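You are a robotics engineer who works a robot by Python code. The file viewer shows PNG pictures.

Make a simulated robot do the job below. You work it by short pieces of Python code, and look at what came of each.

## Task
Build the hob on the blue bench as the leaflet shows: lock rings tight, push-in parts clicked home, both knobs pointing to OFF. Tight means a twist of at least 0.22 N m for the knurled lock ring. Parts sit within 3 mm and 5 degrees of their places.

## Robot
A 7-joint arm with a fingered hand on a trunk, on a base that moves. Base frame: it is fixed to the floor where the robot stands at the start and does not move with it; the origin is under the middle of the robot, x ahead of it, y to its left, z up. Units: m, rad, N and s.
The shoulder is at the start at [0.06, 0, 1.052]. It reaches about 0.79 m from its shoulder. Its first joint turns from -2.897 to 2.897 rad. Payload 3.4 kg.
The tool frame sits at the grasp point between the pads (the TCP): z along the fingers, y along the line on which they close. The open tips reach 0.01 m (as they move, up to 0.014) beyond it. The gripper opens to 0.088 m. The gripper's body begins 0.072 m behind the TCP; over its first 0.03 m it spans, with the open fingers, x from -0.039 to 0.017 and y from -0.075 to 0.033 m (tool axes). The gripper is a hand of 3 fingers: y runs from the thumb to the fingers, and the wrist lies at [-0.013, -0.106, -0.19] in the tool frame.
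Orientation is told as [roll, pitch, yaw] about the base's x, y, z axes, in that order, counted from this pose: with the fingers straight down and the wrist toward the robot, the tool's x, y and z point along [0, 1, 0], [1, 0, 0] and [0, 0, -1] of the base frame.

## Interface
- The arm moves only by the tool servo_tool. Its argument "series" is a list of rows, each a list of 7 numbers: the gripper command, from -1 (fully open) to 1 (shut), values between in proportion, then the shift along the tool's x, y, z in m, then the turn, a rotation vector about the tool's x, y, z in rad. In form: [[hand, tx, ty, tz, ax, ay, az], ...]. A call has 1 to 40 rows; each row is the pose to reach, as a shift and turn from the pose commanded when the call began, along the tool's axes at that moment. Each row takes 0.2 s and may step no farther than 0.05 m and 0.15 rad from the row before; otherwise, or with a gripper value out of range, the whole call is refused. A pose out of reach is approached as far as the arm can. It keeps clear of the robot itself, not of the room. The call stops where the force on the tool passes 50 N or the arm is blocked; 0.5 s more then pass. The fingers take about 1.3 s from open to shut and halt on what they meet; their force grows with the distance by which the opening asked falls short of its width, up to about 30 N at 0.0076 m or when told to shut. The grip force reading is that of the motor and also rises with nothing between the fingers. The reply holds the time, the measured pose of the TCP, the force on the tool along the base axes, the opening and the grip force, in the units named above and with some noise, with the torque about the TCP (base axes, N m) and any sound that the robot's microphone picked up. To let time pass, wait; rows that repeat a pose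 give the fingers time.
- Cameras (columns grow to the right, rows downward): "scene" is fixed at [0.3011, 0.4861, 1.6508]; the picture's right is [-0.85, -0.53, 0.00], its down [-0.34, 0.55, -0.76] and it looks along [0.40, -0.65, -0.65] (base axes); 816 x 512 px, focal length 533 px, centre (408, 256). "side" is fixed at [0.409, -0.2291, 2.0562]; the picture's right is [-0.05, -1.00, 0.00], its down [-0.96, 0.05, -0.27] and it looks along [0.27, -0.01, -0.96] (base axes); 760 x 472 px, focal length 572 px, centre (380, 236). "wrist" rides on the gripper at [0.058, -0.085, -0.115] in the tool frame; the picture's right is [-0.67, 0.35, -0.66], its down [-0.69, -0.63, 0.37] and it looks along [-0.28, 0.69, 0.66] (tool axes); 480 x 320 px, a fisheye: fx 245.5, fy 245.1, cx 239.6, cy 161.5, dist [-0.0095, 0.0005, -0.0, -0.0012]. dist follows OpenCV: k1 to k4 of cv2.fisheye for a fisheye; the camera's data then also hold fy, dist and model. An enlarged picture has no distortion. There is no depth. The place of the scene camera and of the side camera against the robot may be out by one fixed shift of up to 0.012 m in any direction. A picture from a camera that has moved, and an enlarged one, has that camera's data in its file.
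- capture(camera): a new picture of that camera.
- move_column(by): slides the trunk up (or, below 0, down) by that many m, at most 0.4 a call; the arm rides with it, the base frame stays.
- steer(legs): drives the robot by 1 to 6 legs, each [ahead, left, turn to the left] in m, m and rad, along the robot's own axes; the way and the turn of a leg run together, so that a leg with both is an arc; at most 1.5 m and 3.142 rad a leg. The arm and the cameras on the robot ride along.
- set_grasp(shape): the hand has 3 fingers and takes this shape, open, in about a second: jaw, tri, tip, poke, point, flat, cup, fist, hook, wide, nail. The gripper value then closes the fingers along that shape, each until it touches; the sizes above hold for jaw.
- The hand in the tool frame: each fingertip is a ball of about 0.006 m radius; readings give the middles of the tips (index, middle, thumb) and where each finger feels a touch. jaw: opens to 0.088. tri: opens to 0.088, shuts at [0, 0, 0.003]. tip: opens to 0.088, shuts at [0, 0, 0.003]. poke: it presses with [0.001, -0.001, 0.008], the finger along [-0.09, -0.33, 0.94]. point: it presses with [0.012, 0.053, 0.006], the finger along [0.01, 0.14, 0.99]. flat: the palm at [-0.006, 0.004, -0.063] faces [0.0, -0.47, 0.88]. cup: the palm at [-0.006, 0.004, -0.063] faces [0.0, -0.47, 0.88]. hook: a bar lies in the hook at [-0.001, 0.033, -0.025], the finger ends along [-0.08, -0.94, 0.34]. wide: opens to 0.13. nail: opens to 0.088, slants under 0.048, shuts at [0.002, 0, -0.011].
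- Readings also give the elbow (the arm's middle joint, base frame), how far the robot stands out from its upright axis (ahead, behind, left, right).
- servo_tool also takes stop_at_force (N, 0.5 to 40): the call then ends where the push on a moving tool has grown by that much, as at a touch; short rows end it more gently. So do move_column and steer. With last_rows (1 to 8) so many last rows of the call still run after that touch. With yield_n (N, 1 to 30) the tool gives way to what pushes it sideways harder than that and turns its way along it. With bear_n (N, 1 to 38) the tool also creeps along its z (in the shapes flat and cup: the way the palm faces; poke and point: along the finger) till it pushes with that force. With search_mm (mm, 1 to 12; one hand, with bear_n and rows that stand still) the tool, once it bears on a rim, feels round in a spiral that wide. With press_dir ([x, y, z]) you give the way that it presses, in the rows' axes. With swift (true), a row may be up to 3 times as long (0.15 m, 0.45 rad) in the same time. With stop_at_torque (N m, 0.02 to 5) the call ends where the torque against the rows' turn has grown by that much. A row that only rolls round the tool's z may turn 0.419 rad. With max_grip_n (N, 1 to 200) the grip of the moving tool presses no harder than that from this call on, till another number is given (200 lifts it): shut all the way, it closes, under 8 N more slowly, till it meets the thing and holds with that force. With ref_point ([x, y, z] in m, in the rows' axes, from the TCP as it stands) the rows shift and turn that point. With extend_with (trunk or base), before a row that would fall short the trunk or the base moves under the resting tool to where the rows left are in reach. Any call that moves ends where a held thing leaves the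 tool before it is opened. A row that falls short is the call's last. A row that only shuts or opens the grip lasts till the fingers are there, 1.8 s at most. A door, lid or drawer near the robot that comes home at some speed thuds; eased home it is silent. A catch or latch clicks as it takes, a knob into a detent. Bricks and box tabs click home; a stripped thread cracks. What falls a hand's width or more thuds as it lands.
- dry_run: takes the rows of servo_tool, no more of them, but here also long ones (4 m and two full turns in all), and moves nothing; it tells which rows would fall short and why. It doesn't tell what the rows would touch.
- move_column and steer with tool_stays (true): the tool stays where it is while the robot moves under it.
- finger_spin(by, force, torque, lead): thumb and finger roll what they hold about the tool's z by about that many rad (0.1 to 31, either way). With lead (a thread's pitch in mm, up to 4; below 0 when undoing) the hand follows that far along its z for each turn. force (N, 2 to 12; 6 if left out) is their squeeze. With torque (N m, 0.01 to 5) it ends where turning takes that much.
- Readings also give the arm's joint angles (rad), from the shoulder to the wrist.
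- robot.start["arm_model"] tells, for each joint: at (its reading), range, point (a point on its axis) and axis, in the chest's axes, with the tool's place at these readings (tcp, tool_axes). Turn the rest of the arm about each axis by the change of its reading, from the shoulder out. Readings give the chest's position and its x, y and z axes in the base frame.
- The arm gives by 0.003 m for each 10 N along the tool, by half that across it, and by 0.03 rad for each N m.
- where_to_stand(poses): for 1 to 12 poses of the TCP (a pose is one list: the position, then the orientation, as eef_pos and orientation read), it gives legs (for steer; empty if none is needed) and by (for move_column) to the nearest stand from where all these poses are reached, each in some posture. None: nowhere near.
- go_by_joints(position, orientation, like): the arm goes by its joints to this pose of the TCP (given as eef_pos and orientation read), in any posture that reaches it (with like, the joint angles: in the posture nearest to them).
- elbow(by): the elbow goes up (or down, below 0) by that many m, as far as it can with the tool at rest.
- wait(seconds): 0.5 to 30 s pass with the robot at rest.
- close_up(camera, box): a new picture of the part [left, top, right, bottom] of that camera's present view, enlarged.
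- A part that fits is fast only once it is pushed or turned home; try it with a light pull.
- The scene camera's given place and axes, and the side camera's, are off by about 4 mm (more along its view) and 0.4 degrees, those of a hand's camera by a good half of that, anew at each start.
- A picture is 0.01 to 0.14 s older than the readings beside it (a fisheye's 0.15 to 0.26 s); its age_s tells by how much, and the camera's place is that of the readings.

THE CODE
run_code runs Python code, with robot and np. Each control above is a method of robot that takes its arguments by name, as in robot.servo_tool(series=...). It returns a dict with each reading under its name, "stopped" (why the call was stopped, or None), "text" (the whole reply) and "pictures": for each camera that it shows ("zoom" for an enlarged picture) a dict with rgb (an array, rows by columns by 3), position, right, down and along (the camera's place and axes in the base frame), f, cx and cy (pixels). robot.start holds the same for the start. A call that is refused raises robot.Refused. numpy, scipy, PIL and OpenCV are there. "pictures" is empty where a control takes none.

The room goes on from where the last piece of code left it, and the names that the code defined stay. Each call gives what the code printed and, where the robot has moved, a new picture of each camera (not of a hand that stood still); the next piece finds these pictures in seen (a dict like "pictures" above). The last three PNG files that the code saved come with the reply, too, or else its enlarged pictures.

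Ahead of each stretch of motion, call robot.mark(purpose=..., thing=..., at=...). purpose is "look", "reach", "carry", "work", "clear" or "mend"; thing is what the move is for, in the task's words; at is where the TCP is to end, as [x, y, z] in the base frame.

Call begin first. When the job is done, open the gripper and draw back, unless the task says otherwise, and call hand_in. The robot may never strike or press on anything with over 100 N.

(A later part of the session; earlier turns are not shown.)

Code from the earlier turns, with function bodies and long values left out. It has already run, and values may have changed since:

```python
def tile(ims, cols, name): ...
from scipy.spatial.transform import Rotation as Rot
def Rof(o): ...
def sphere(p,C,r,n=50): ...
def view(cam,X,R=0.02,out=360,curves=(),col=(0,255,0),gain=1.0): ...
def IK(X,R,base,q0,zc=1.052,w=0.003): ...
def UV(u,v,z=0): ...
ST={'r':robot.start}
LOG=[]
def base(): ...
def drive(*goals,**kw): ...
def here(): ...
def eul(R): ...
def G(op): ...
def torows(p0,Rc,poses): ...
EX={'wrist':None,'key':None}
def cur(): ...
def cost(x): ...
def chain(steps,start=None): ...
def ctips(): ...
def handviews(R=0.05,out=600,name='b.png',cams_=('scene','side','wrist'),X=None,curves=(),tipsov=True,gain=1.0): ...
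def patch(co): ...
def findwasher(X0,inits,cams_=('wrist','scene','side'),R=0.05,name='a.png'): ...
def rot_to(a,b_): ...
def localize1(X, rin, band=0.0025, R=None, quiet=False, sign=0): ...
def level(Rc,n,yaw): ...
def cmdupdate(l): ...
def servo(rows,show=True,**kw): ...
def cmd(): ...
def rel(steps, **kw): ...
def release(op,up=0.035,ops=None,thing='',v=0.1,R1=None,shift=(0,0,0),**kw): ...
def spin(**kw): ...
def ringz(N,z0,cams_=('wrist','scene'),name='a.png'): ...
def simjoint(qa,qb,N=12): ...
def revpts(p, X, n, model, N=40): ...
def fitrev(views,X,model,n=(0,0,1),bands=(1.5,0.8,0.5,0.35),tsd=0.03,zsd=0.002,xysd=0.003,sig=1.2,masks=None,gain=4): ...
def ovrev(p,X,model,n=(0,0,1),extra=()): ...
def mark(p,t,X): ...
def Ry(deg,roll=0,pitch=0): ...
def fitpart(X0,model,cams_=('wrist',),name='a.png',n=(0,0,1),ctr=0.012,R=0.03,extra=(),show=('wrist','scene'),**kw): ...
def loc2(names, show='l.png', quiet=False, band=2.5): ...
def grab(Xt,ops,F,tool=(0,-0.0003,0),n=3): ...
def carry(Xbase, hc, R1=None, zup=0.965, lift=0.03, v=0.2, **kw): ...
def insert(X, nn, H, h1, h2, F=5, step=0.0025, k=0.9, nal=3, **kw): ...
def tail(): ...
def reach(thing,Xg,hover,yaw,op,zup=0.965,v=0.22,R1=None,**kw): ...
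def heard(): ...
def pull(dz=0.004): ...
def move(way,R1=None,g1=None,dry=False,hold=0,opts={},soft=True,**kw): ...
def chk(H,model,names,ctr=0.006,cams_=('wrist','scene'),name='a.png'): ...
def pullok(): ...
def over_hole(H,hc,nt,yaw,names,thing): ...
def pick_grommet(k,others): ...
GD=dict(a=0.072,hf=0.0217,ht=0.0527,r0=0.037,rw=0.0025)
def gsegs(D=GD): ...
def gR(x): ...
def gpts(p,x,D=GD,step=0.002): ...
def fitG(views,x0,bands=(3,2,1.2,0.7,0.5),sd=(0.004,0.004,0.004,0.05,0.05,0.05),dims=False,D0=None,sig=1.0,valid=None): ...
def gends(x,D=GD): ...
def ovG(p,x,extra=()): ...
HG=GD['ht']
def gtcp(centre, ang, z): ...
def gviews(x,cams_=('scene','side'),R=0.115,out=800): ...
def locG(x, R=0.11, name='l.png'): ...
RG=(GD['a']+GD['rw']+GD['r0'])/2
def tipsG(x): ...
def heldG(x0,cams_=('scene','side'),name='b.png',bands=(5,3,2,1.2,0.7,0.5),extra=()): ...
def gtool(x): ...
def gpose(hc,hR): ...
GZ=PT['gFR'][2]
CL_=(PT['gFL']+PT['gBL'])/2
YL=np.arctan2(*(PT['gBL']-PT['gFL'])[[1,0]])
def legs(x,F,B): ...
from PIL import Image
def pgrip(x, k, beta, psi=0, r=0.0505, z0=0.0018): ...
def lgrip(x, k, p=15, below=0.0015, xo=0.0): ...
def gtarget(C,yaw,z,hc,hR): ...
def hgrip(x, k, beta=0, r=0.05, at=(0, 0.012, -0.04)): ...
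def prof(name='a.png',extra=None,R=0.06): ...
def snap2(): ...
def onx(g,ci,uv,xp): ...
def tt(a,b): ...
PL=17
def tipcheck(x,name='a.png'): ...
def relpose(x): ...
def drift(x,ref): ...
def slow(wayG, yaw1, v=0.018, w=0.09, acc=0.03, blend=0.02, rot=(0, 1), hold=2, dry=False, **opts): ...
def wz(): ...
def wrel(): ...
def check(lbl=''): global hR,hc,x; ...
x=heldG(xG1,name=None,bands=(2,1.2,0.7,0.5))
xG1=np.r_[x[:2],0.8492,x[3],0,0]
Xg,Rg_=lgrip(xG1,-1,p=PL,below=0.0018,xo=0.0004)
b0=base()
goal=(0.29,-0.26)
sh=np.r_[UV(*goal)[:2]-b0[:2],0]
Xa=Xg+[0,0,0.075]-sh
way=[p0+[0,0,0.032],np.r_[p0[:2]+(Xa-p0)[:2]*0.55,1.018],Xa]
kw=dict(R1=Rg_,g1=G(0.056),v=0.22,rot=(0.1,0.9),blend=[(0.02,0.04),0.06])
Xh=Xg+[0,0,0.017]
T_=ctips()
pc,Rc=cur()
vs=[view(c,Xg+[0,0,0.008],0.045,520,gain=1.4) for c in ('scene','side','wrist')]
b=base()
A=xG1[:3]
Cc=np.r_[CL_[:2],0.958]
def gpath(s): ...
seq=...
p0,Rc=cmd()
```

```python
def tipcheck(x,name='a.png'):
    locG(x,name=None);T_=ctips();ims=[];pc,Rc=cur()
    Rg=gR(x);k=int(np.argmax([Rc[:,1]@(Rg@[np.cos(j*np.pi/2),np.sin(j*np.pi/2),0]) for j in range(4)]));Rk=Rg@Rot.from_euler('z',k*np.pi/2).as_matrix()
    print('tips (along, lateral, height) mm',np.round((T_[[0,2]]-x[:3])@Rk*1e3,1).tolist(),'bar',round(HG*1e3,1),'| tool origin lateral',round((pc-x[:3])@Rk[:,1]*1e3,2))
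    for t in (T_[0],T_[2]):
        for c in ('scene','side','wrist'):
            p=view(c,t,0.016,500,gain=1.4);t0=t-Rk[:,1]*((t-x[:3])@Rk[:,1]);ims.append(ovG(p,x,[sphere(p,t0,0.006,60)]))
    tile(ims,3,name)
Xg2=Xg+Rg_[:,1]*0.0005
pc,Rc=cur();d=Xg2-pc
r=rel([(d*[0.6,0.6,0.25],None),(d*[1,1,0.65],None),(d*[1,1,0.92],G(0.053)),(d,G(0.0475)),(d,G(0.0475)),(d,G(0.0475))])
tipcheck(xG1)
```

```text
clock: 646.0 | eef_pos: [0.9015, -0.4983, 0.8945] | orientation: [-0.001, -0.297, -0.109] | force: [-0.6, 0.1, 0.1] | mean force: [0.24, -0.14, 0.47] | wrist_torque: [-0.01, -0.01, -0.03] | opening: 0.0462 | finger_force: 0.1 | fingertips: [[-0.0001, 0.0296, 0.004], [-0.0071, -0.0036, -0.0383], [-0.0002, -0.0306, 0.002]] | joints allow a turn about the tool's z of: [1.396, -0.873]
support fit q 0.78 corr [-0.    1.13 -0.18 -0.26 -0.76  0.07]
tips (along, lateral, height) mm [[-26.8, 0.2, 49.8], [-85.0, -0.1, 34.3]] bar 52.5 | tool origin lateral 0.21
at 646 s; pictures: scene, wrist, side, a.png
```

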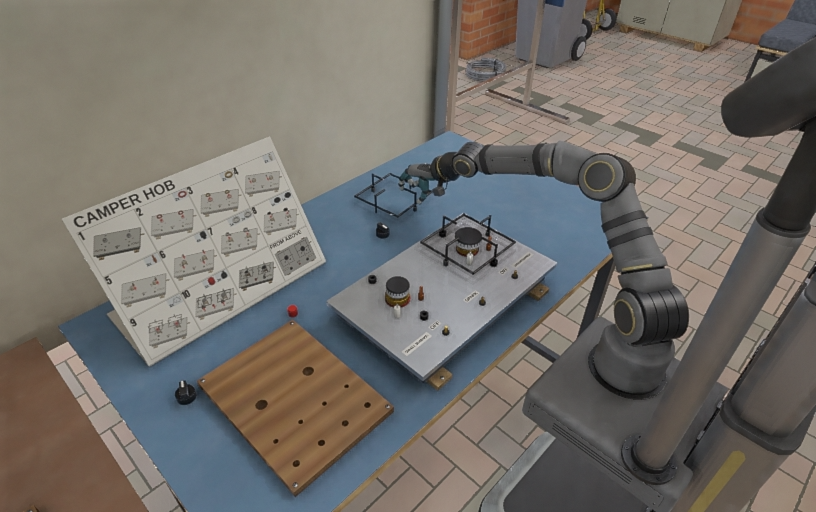

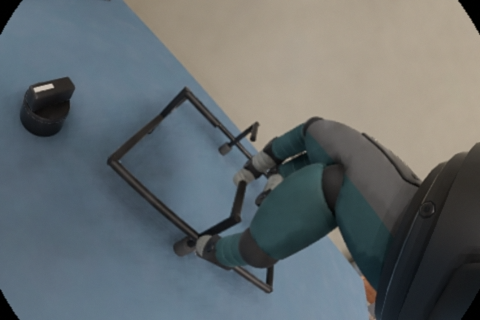

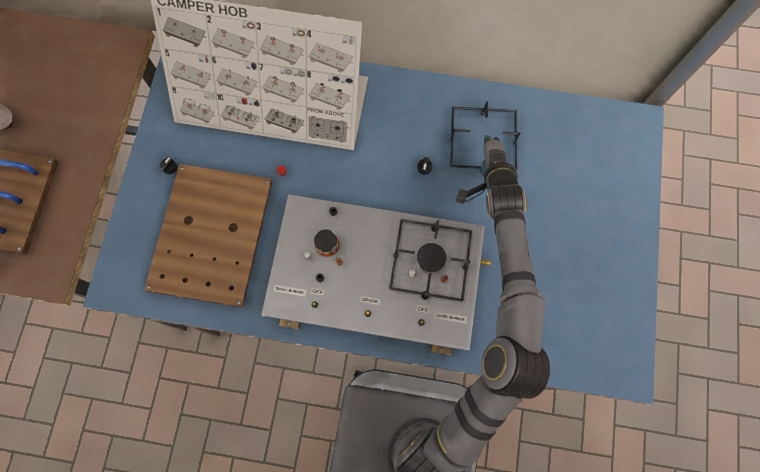

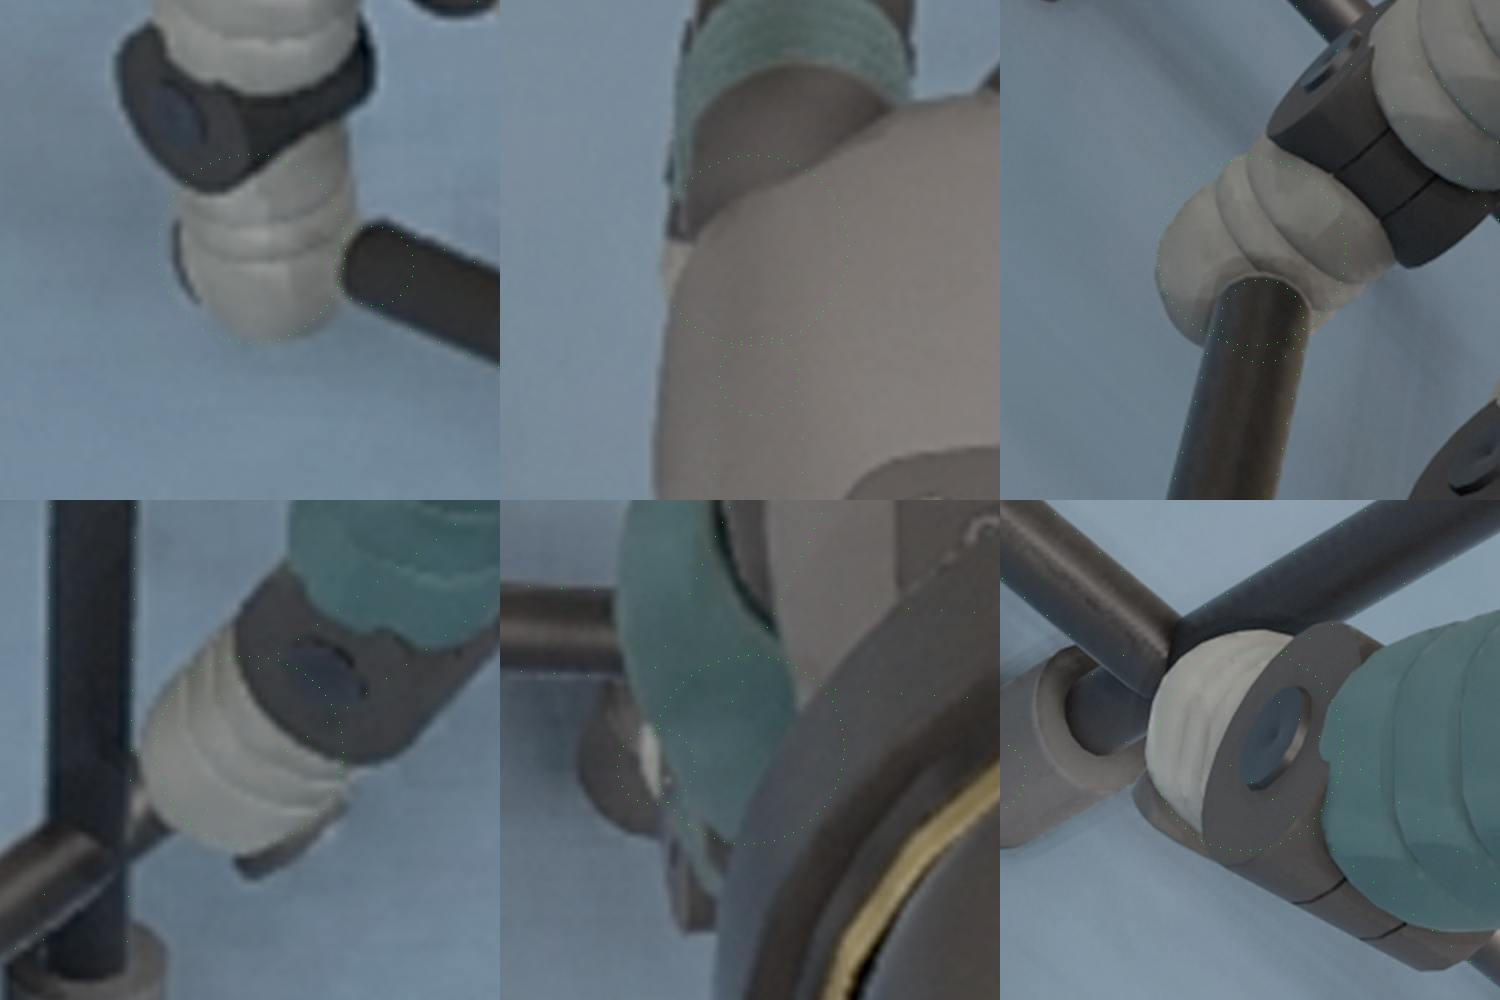

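```python
z=[0,0,0]
r=rel([(z,G(0.039)),(z,G(0.027)),(z,G(0.027))],max_grip_n=7.2)
x=heldG(xG1,name=None,bands=(3,2,1.2,0.7,0.5));tipcheck(x)
```

```text
clock: 647.2 | eef_pos: [0.9026, -0.499, 0.8928] | orientation: [-0.002, -0.292, -0.109] | force: [1.8, 0.1, -0.8] | mean force: [0.12, -0.05, 0.13] | wrist_torque: [0.04, 0.09, -0.02] | opening: 0.0364 | finger_force: 6.7 | fingertips: [[0.0002, 0.0237, 0.0027], [-0.0075, -0.0035, -0.0449], [-0.0006, -0.0238, 0.0022]] | touch: [[0.0001, 0.0212, 0.0009], -, [-0.0006, -0.0205, 0.0023]] | joints allow a turn about the tool's z of: [1.396, -0.873]
support [ 0.9577 -0.5055  0.8494] yaw 83.82 tilt rotvec deg [-0.   -0.03] q 0.87
support fit q 0.76 corr [-0.34  1.07  0.2   1.92 -2.82 -1.62]
tips (along, lateral, height) mm [[-32.5, 0.5, 48.7], [-78.1, -0.4, 35.5]] bar 52.5 | tool origin lateral 0.26
at 647 s; pictures: scene, wrist, side, a.png
```

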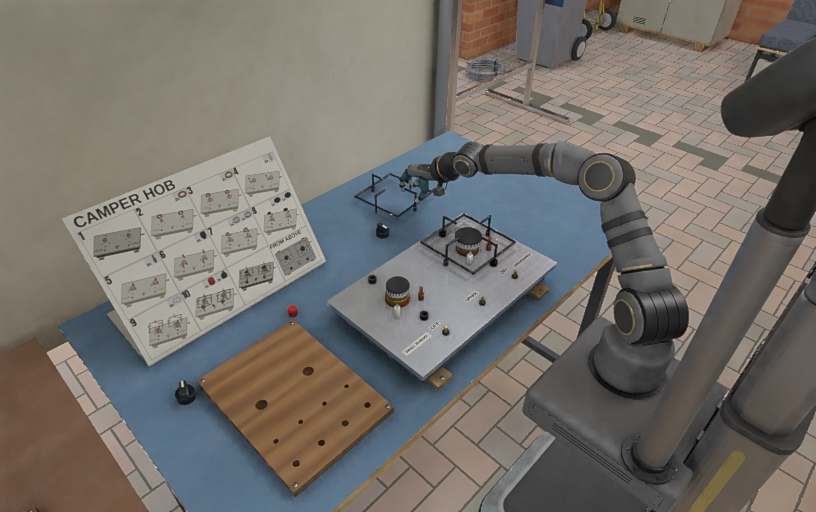

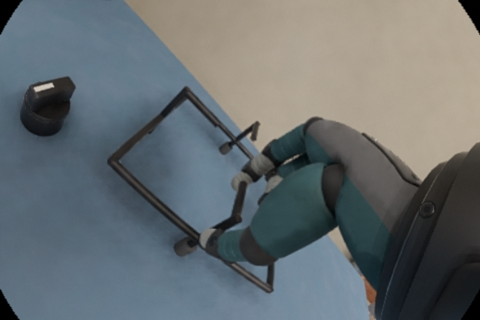

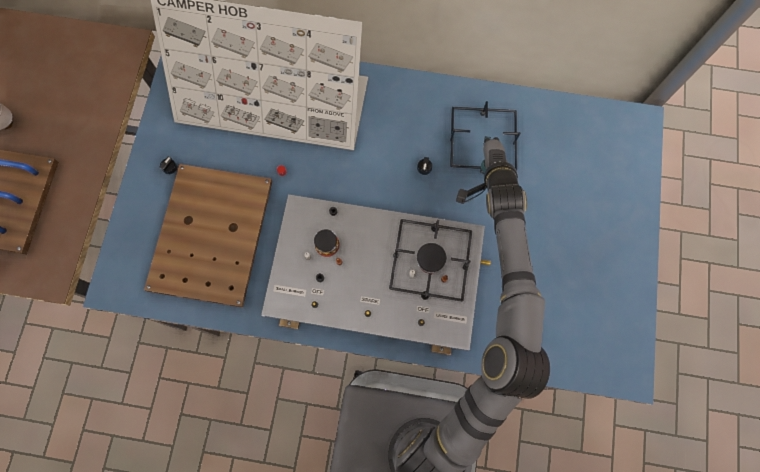

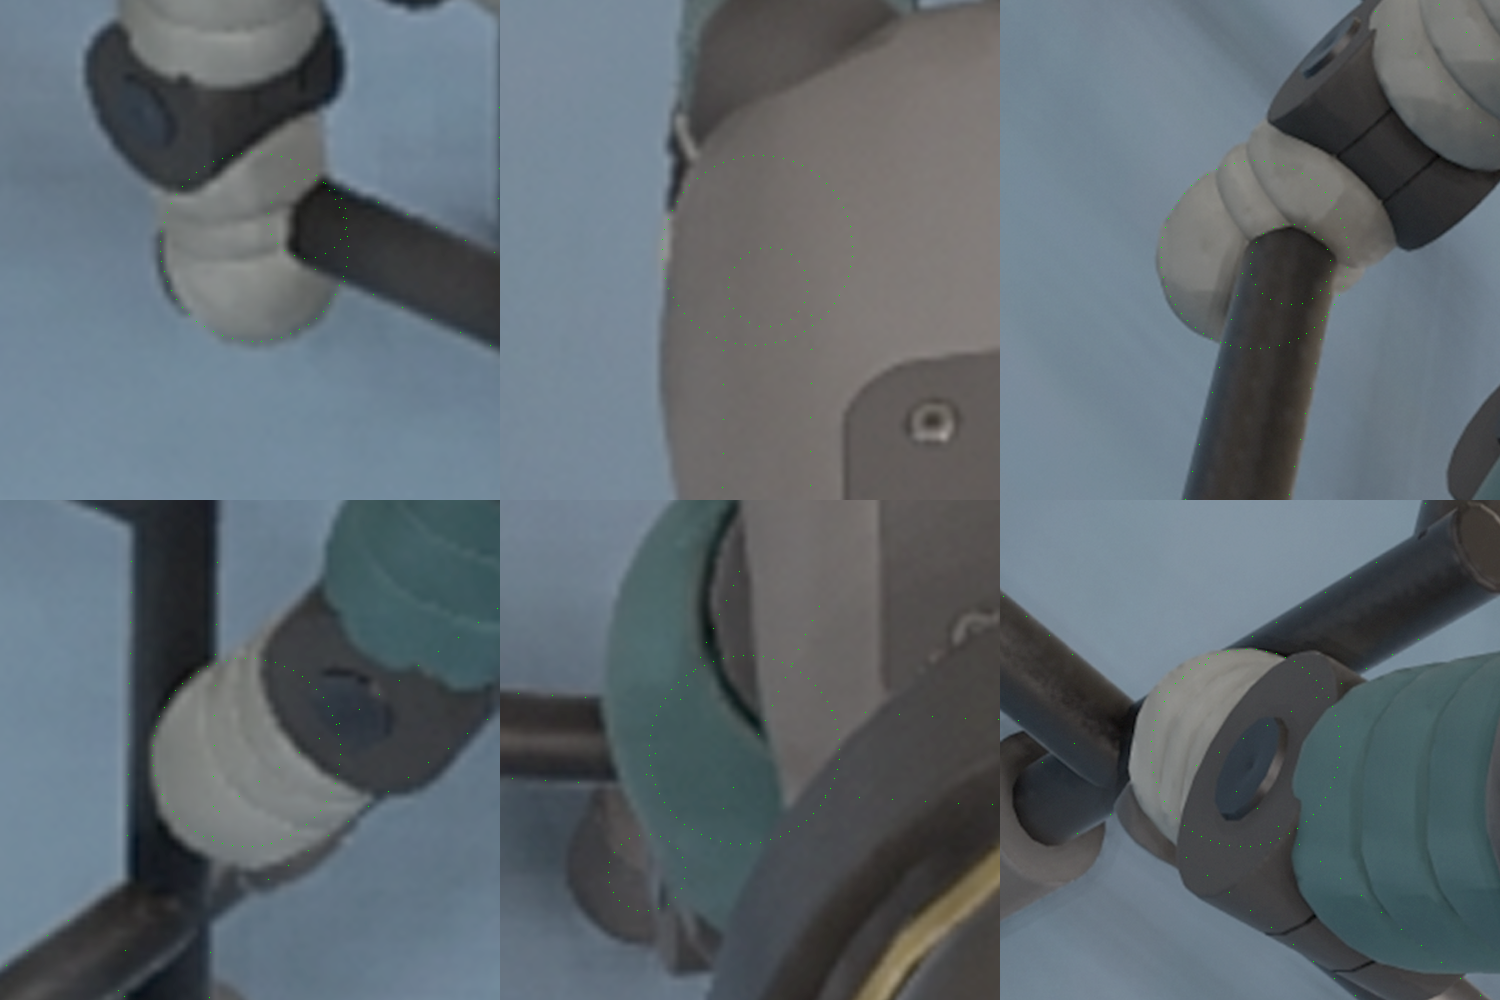

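```python
xG1=np.r_[x[:2],0.8492,x[3]-np.pi/2,0,0]   # from here the model's x axis runs along the gripped bar
Xp,Rp=lgrip(np.r_[CL_[:2],0.9096,YL,0,0],1,p=PL);mark('carry','second pan support',Xp)
r=rel([([0,0,h],None) for h in (0.0005,0.0015,0.0035,0.006,0.0085,0.011,0.013,0.0145,0.015,0.015,0.015)])
x=heldG(xG1+[0,0,0.011,0,0,0],name=None);tipcheck(x);EX['key']=None;hc,hR=gtool(x);wrel();EX['key']=None
```

```text
clock: 649.5 | eef_pos: [0.9013, -0.5005, 0.9089] | orientation: [-0.002, -0.292, -0.109] | force: [1.2, -0.3, -1.6] | mean force: [0.31, -0.09, -2.11] | wrist_torque: [0.04, 0.13, 0.03] | opening: 0.0361 | finger_force: 7.5 | fingertips: [[0.0013, 0.0244, 0.0033], [-0.0071, -0.002, -0.0488], [0.0, -0.0249, 0.002]] | touch: [[-0.0002, 0.021, 0.0021], -, [-0.0008, -0.0213, 0.0047]] | joints allow a turn about the tool's z of: [1.396, -0.873]
support [ 0.9562 -0.5041  0.8603] yaw -4.42 tilt rotvec deg [0.34 2.59] q 0.86
support fit q 0.77 corr [ 0.95  0.73  0.7   2.87 -2.77  2.86]
tips (along, lateral, height) mm [[-31.6, 1.0, 51.3], [-78.6, 1.1, 36.2]] bar 52.5 | tool origin lateral 0.38
support fit q 0.77 corr [ 0.95  0.72  0.7   2.84 -2.76  2.83]
post at thumb [ -0.87 -18.51   3.36] bar end [ 0.2  20.69  0.65] far leg [  3.43 105.24  86.03]
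at 650 s; pictures: scene, wrist, side, a.png
```

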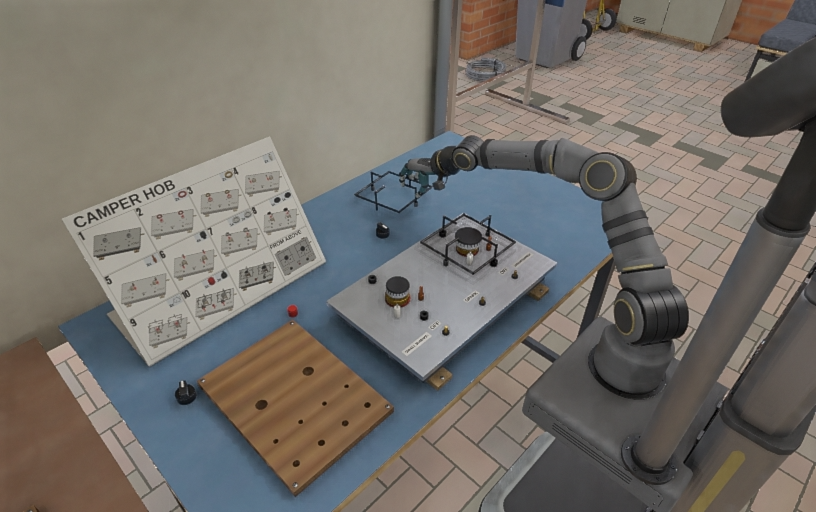

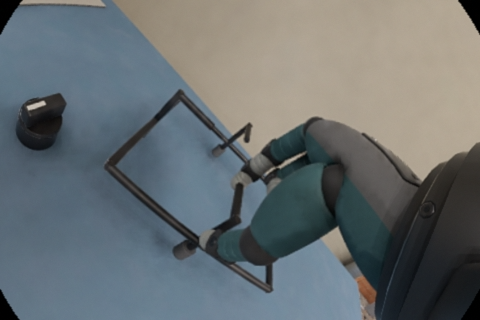

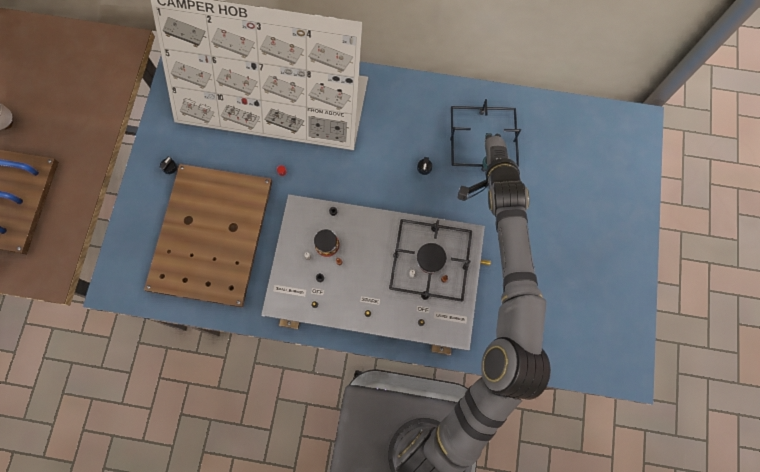

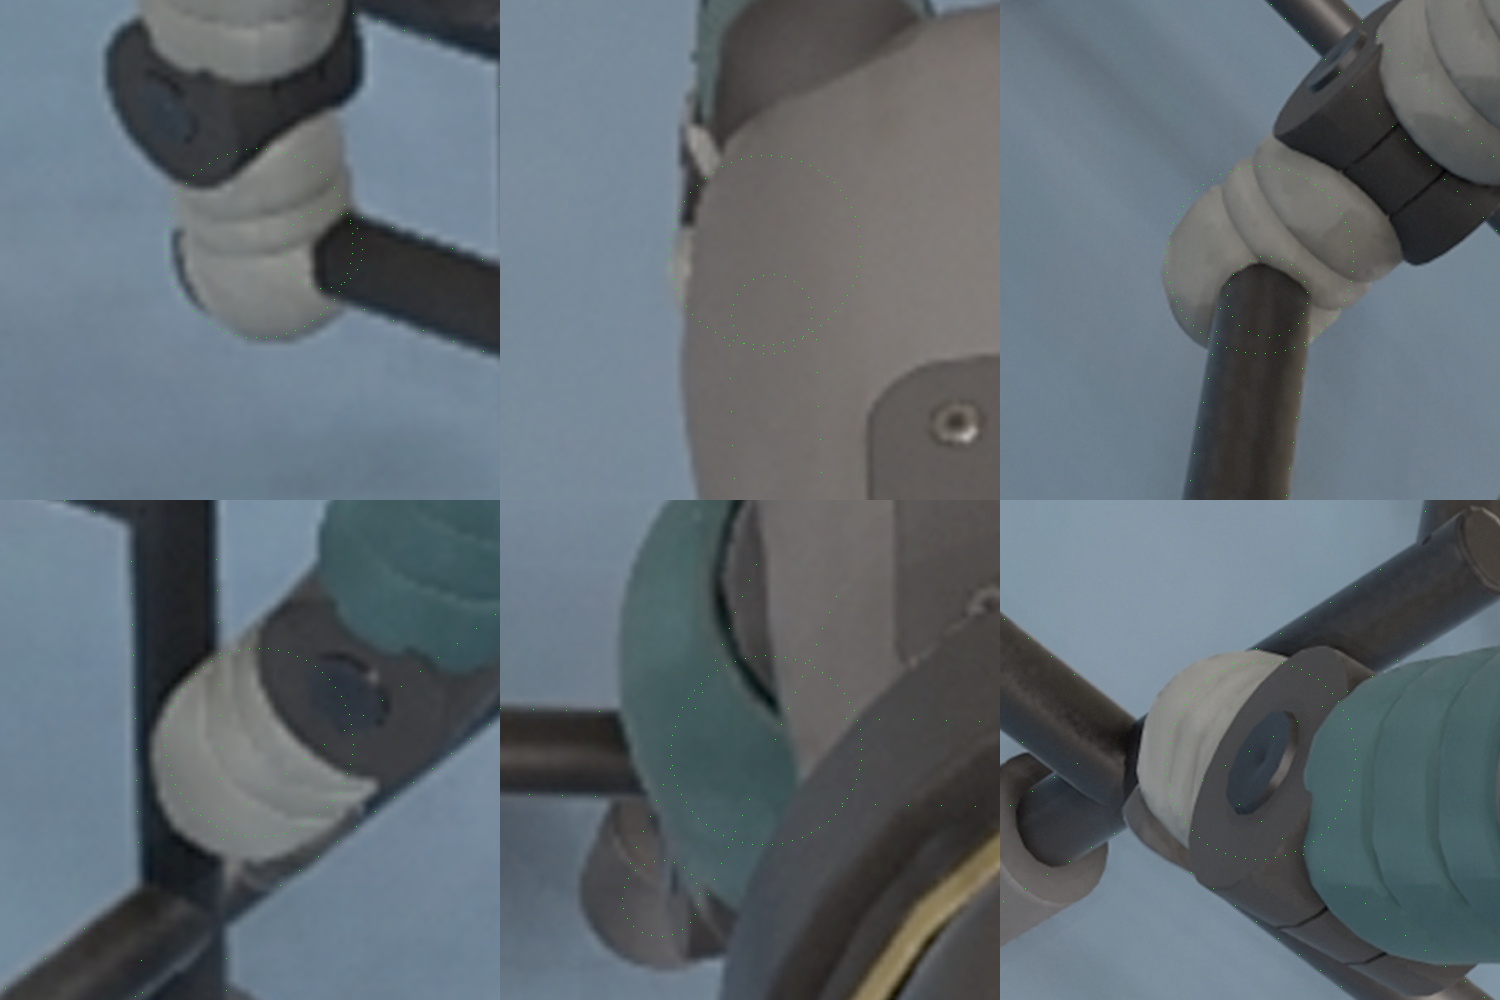

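```python
r=slow([UV(0.987,-0.237,0.944)],np.radians(6),v=0.0165,acc=0.035,hold=1,w=0.12)
if not r['stopped']: check()
Image.fromarray(view('scene',x[:3],0.14,700,gain=1.3)['rgb']).save('a.png')
```

```text
38 rows; max TCP step mm 3.1
clock: 657.3 | eef_pos: [0.8582, -0.4465, 0.9907] | orientation: [0.001, -0.344, 0.067] | force: [-0.5, -0.1, -1.2] | wrist_torque: [0.02, 0.09, 0.01] | opening: 0.0353 | finger_force: 7.3 | fingertips: [[-0.0006, 0.0234, 0.0026], [-0.0071, -0.002, -0.0488], [0.0001, -0.0246, 0.0031]] | touch: [[-0.0008, 0.0214, 0.0024], -, [-0.0016, -0.0207, 0.0035]] | joints allow a turn about the tool's z of: [1.92, -1.047]
support [ 0.9138 -0.4442  0.9443] yaw 4.54 tilt rotvec deg [-1.16 -0.9 ] q 0.88
support fit q 0.74 corr [ 1.1   0.11 -0.57  0.82 -2.59  0.24]
post at thumb [ -1.45 -18.95   3.78] bar end [-0.74 20.24  0.7 ] far leg [ -0.9  105.65  85.27]
uv [ 0.9875 -0.2394  0.9443]
at 657 s; pictures: scene, wrist, side, a.png
```

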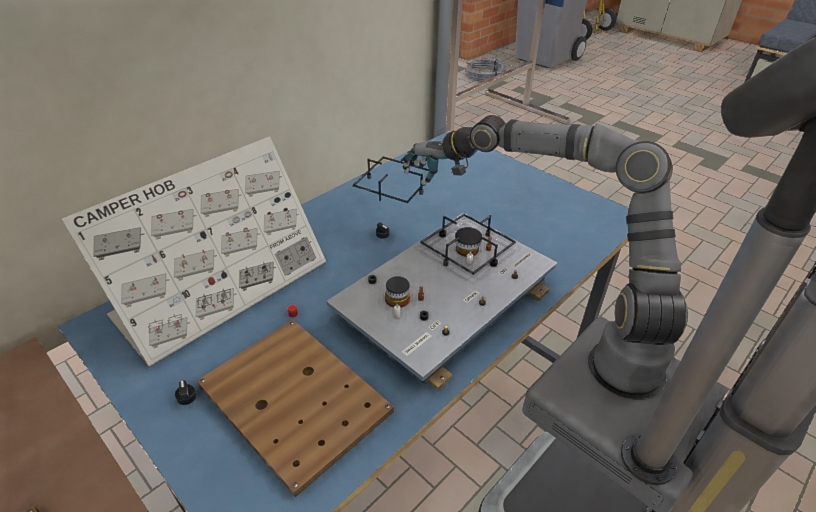

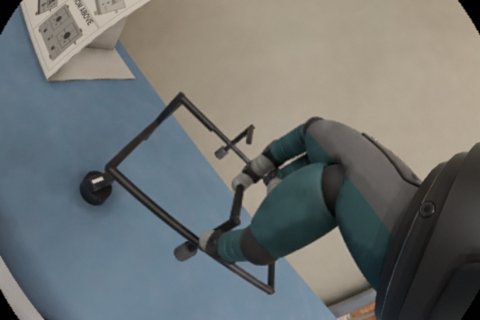

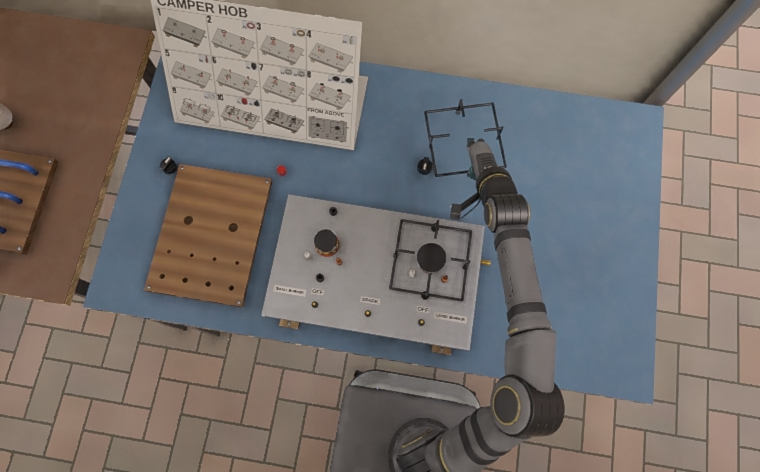

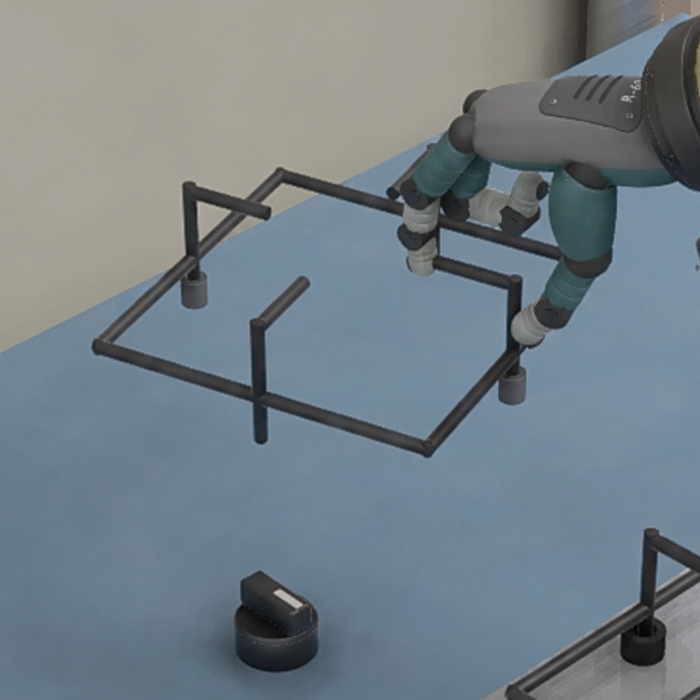

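```python
def nominal(p,dyaw):
    # held pose without the pendulum's momentary roll: hand leans by p, support yawed by dyaw against the hand
    global hc,hR
    hR=Rof([0,-np.radians(p),-np.radians(dyaw)]).T;hc=np.array([-0.0003,0.0204,0.0007])-hR@np.array([-0.036,0,HG])
nominal(19.0,1.2);print(hc)
r=slow([UV(0.905,-0.157,0.958)],np.radians(34),v=0.0165,acc=0.035,hold=1,w=0.12)
if not r['stopped']: check()
Image.fromarray(view('scene',x[:3],0.16,700,gain=1.3)['rgb']).save('a.png')
```

```text
[0.0005 0.0373 0.0621]
39 rows; max TCP step mm 2.8
clock: 665.1 | eef_pos: [0.8056, -0.3772, 1.0061] | orientation: [-0.003, -0.335, 0.573] | force: [-0.2, 0.3, -2.1] | wrist_torque: [-0.06, 0.11, 0.01] | opening: 0.0356 | finger_force: 6.9 | fingertips: [[0.0001, 0.0235, 0.0036], [-0.0071, -0.002, -0.0488], [-0.0001, -0.0249, 0.0023]] | touch: [[0.0, 0.0215, 0.0024], -, [-0.0007, -0.0215, 0.0035]] | joints allow a turn about the tool's z of: [2.618, -1.047]
support [ 0.851  -0.3463  0.9581] yaw 34.38 tilt rotvec deg [-0.93  0.42] q 0.85
support fit q 0.79 corr [ -2.08  -1.4   -0.74  -6.1    5.81 -10.01]
post at thumb [ -1.56 -18.44   3.53] bar end [-0.45 20.79  1.17] far leg [  3.21 104.54  87.31]
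uv [ 0.9052 -0.1572  0.9581]
at 665 s; pictures: scene, wrist, side, a.png
```

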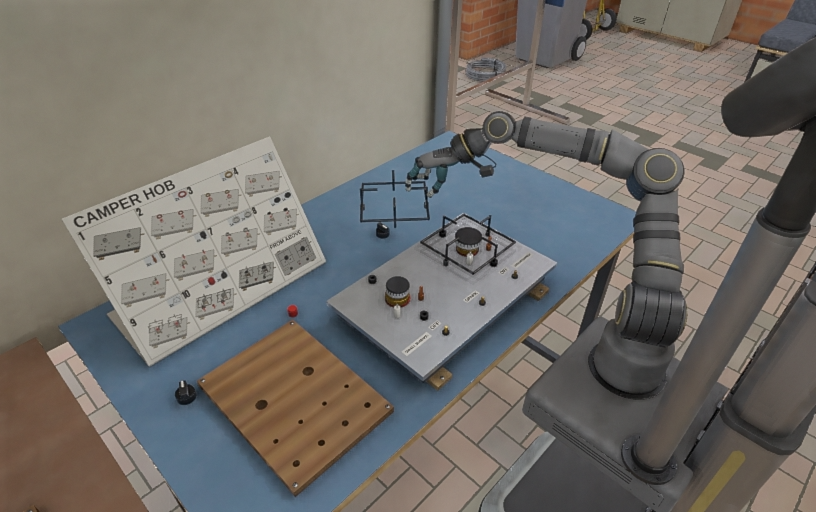

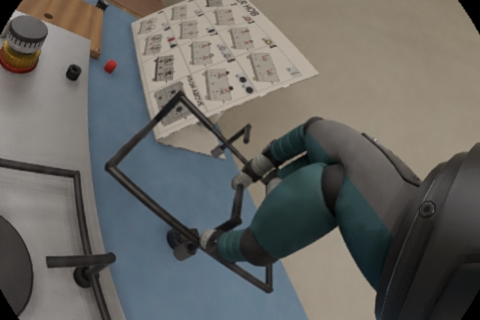

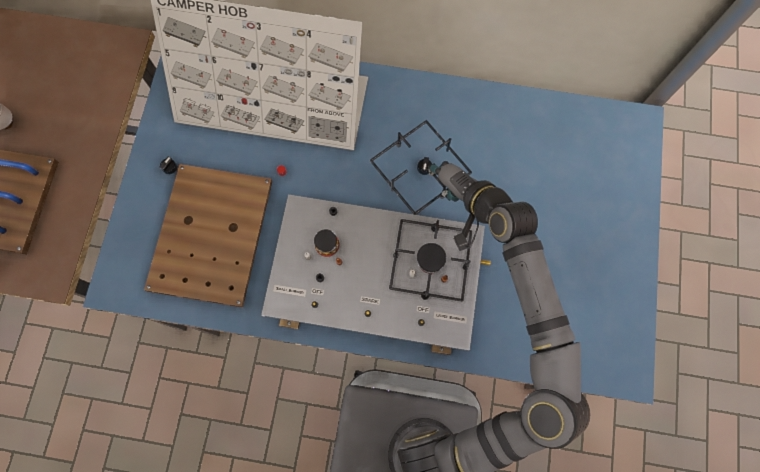

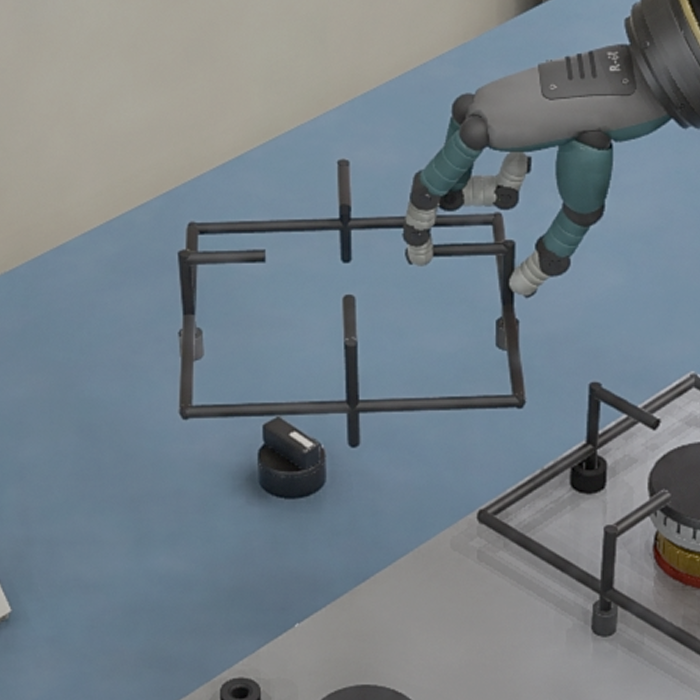

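```python
nominal(20.0,1.4)
r=slow([UV(0.823,-0.079,0.958)],np.radians(62),v=0.0165,acc=0.035,hold=1,w=0.12)
if not r['stopped']: check()
Image.fromarray(view('scene',x[:3],0.16,700,gain=1.3)['rgb']).save('a.png')
```

```text
38 rows; max TCP step mm 2.8
clock: 672.9 | eef_pos: [0.7601, -0.2993, 1.0033] | orientation: [-0.006, -0.348, 1.059] | force: [0.1, 0.8, -2.0] | wrist_torque: [-0.07, 0.07, -0.02] | opening: 0.0356 | finger_force: 7.4 | fingertips: [[-0.0003, 0.0234, 0.0035], [-0.0071, -0.002, -0.0488], [-0.0001, -0.0249, 0.0023]] | touch: [[-0.0006, 0.021, 0.002], -, [-0.0013, -0.0201, 0.0042]] | joints allow a turn about the tool's z of: [3.142, -1.047]
support [ 0.7867 -0.2501  0.9566] yaw 62.39 tilt rotvec deg [-0.32 -0.65] q 0.87
support fit q 0.74 corr [-1.4  -2.15 -0.15 -2.87  8.32 -9.41]
post at thumb [ -1.71 -18.48   3.73] bar end [-0.51 20.74  1.42] far leg [  3.63 104.37  87.66]
uv [ 0.8219 -0.0769  0.9566]
at 673 s; pictures: scene, wrist, side, a.png
```

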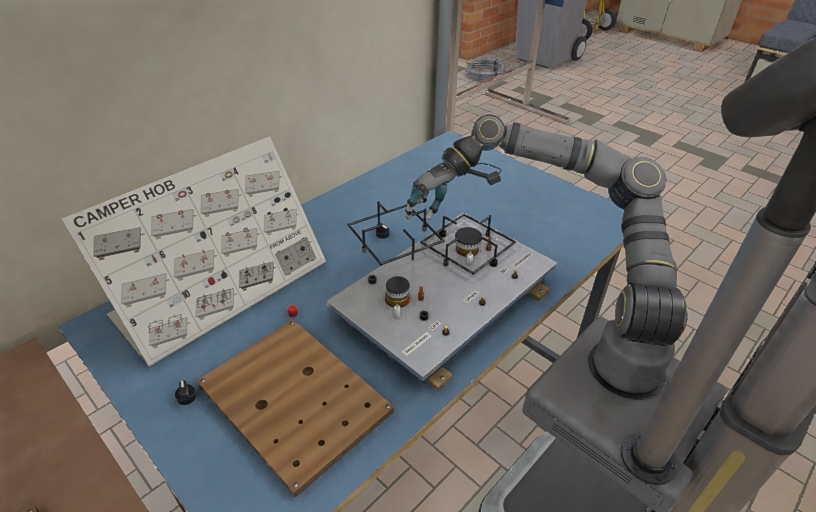

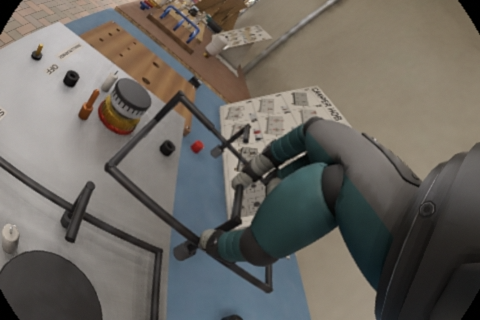

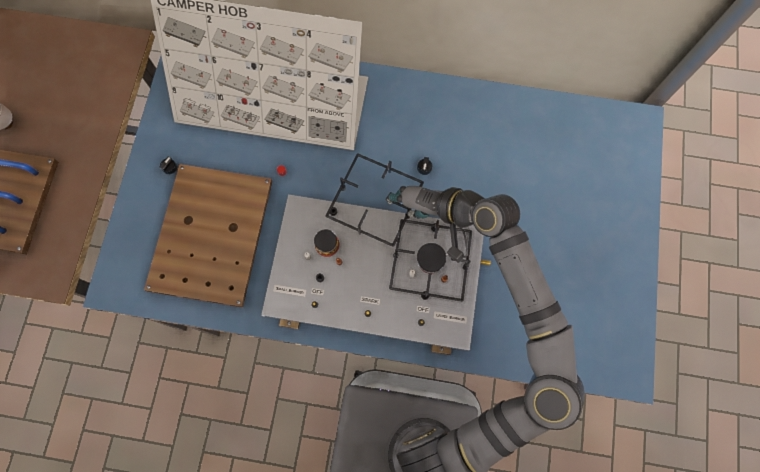

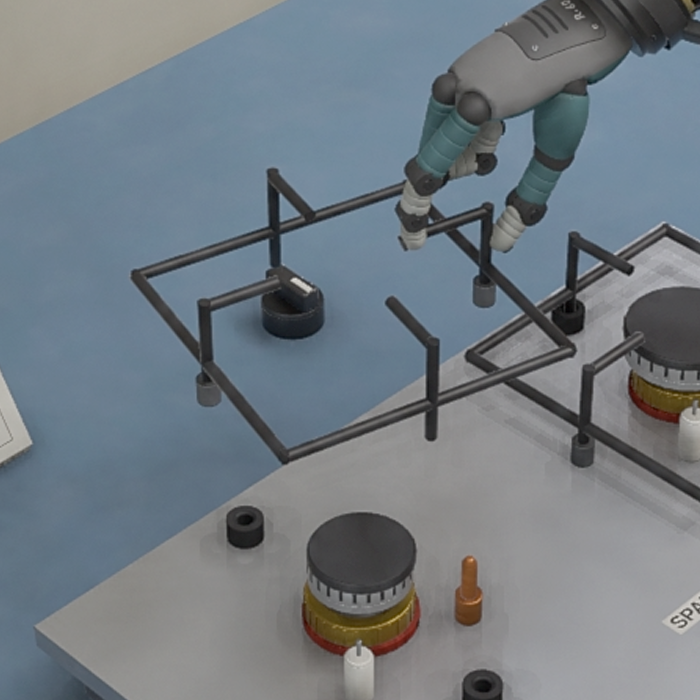

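```python
import inspect
print(x,hc,hR)
print(here())
```

```text
[ 0.7867 -0.2501  0.9566  1.0889 -0.0055 -0.0113] [0.0019 0.0371 0.0641] [[ 0.0314  0.9994  0.0117]
 [ 0.9394 -0.0335  0.3412]
 [ 0.3414  0.0003 -0.9399]]
(array([ 0.7601, -0.2993,  1.0033]), array([[-0.8708,  0.4604,  0.1722],
       [ 0.4915,  0.8196,  0.2944],
       [-0.0056,  0.341 , -0.94  ]]))
at 673 s; pictures: none, as the robot has not moved
```

```python
nominal(20.3,1.5)
print(gpose(hc,hR))
tgt=UV(0.745,-0.005,0.958)
print(tgt, np.degrees(YL+np.pi/2))
rows=slow([tgt],YL+np.pi/2,v=0.0165,acc=0.035,dry=True)
```

```text
[ 0.787  -0.2521  0.9578  1.0837 -0.0051  0.0019]
[ 0.7269 -0.1635  0.958 ] 77.55150598192988
37 rows; max TCP step mm 3.0
every row is in reach
at 673 s; pictures: scene, wrist, side
```

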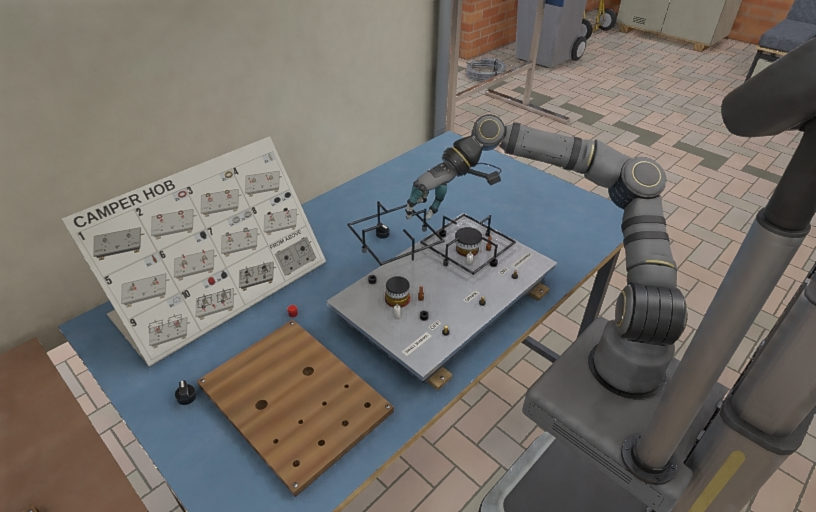

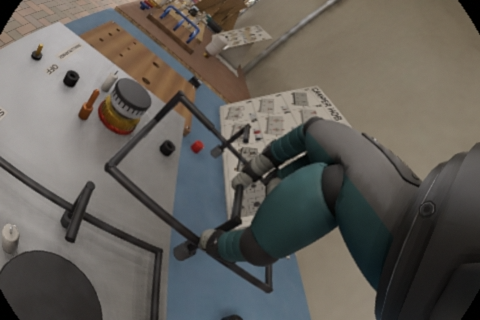

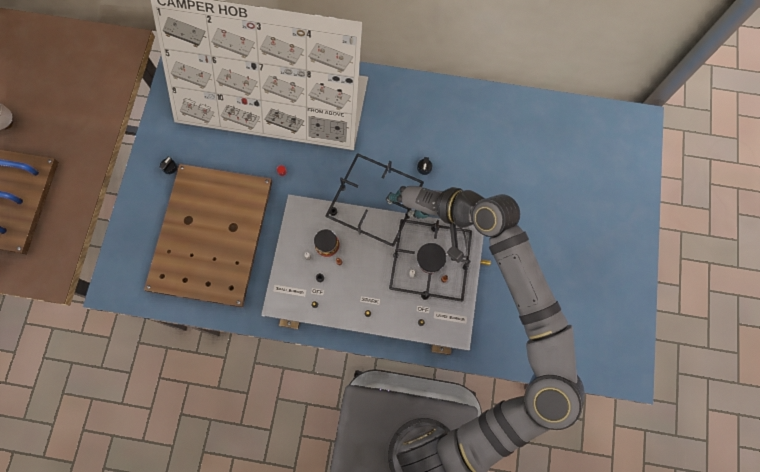

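```python
R1=Rot.from_euler('z',YL+np.pi/2).as_matrix()@hR.T
mark('carry','pan support',np.r_[CL_[:2],GZ]-R1@hc)
r=slow([tgt],YL+np.pi/2,v=0.0165,acc=0.035)
check()
```

```text
37 rows; max TCP step mm 3.0
clock: 677.1 | eef_pos: [0.7373, -0.2584, 1.0044] | orientation: [0.0, -0.352, 1.189] | force: [0.5, 0.0, -0.1] | wrist_torque: [0.03, -0.01, 0.02] | opening: 0.024 | finger_force: 0.1 | fingertips: [[0.0003, 0.0196, 0.0038], [-0.0071, -0.0025, -0.0397], [-0.0002, -0.0202, 0.0039]] | joints allow a turn about the tool's z of: [3.316, -1.222] | stopped in row 20: the held thing left the tool; the commanded pose is now the measured one
support [ 0.7599 -0.2081  0.9574] yaw 70.26 tilt rotvec deg [0.88 0.15] q 0.6
support fit q 0.7 corr [ 0.65  0.12  0.51  0.29 -8.63  4.64]
post at thumb [ -6.84 -19.97   3.97] bar end [-5.71 19.22  1.17] far leg [ -2.27 103.96  86.36]
uv [ 0.7868 -0.0416  0.9574]
at 678 s; pictures: scene, wrist, side, 3250_zoom.png, 3252_zoom.png, 3254_zoom.png
```

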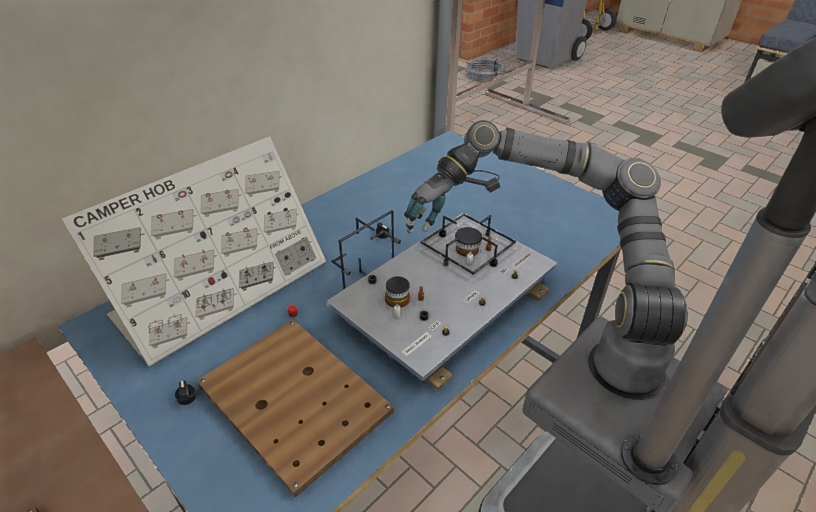

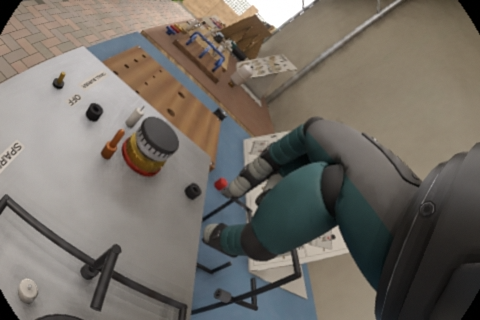

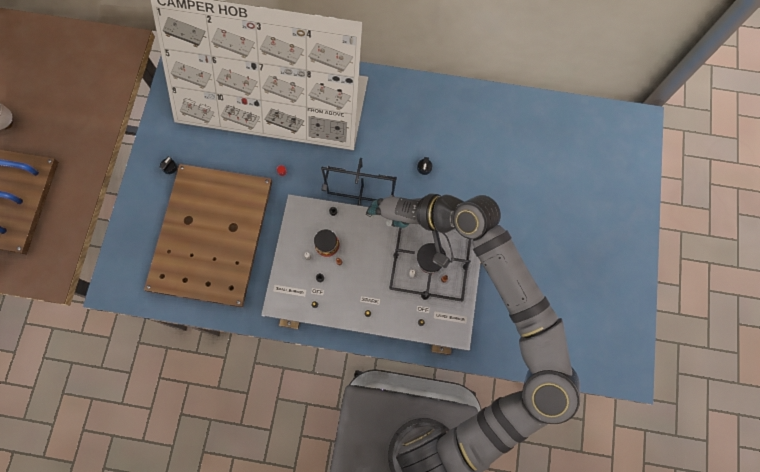

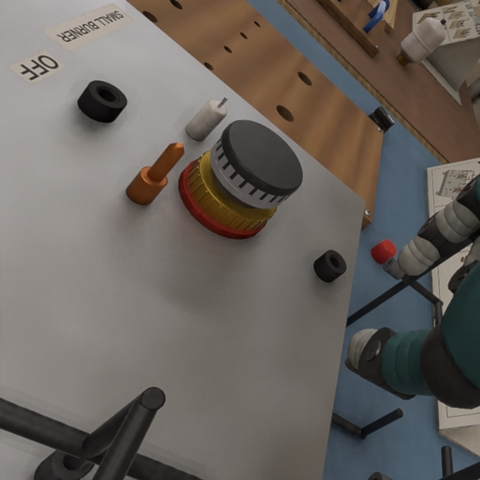

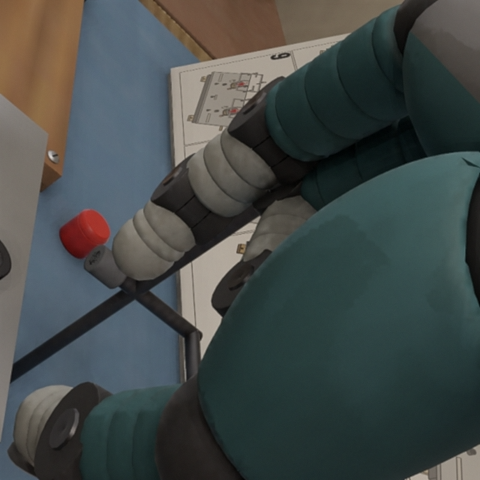

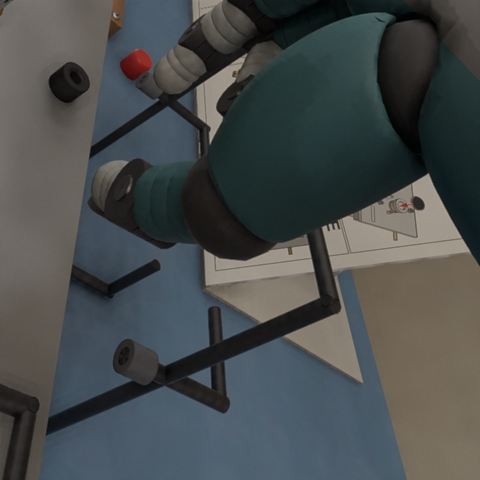

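```python
print(GD,HG,RG)
a=robot.close_up(camera='scene',box=[310,185,440,315])['pictures']['zoom']
b=robot.close_up(camera='side',box=[300,135,420,235])['pictures']['zoom']
from PIL import Image
Image.fromarray(a['rgb']).save('a.png');Image.fromarray(b['rgb']).save('b.png')
```

```text
{'a': np.float64(0.072104916455309), 'hf': np.float64(0.021534626076724312), 'ht': np.float64(0.05254652191418868), 'r0': 0.0368, 'rw': np.float64(0.002738143936894945)} 0.05254652191418868 0.055821530196101976
at 678 s; pictures: a.png, b.png
```

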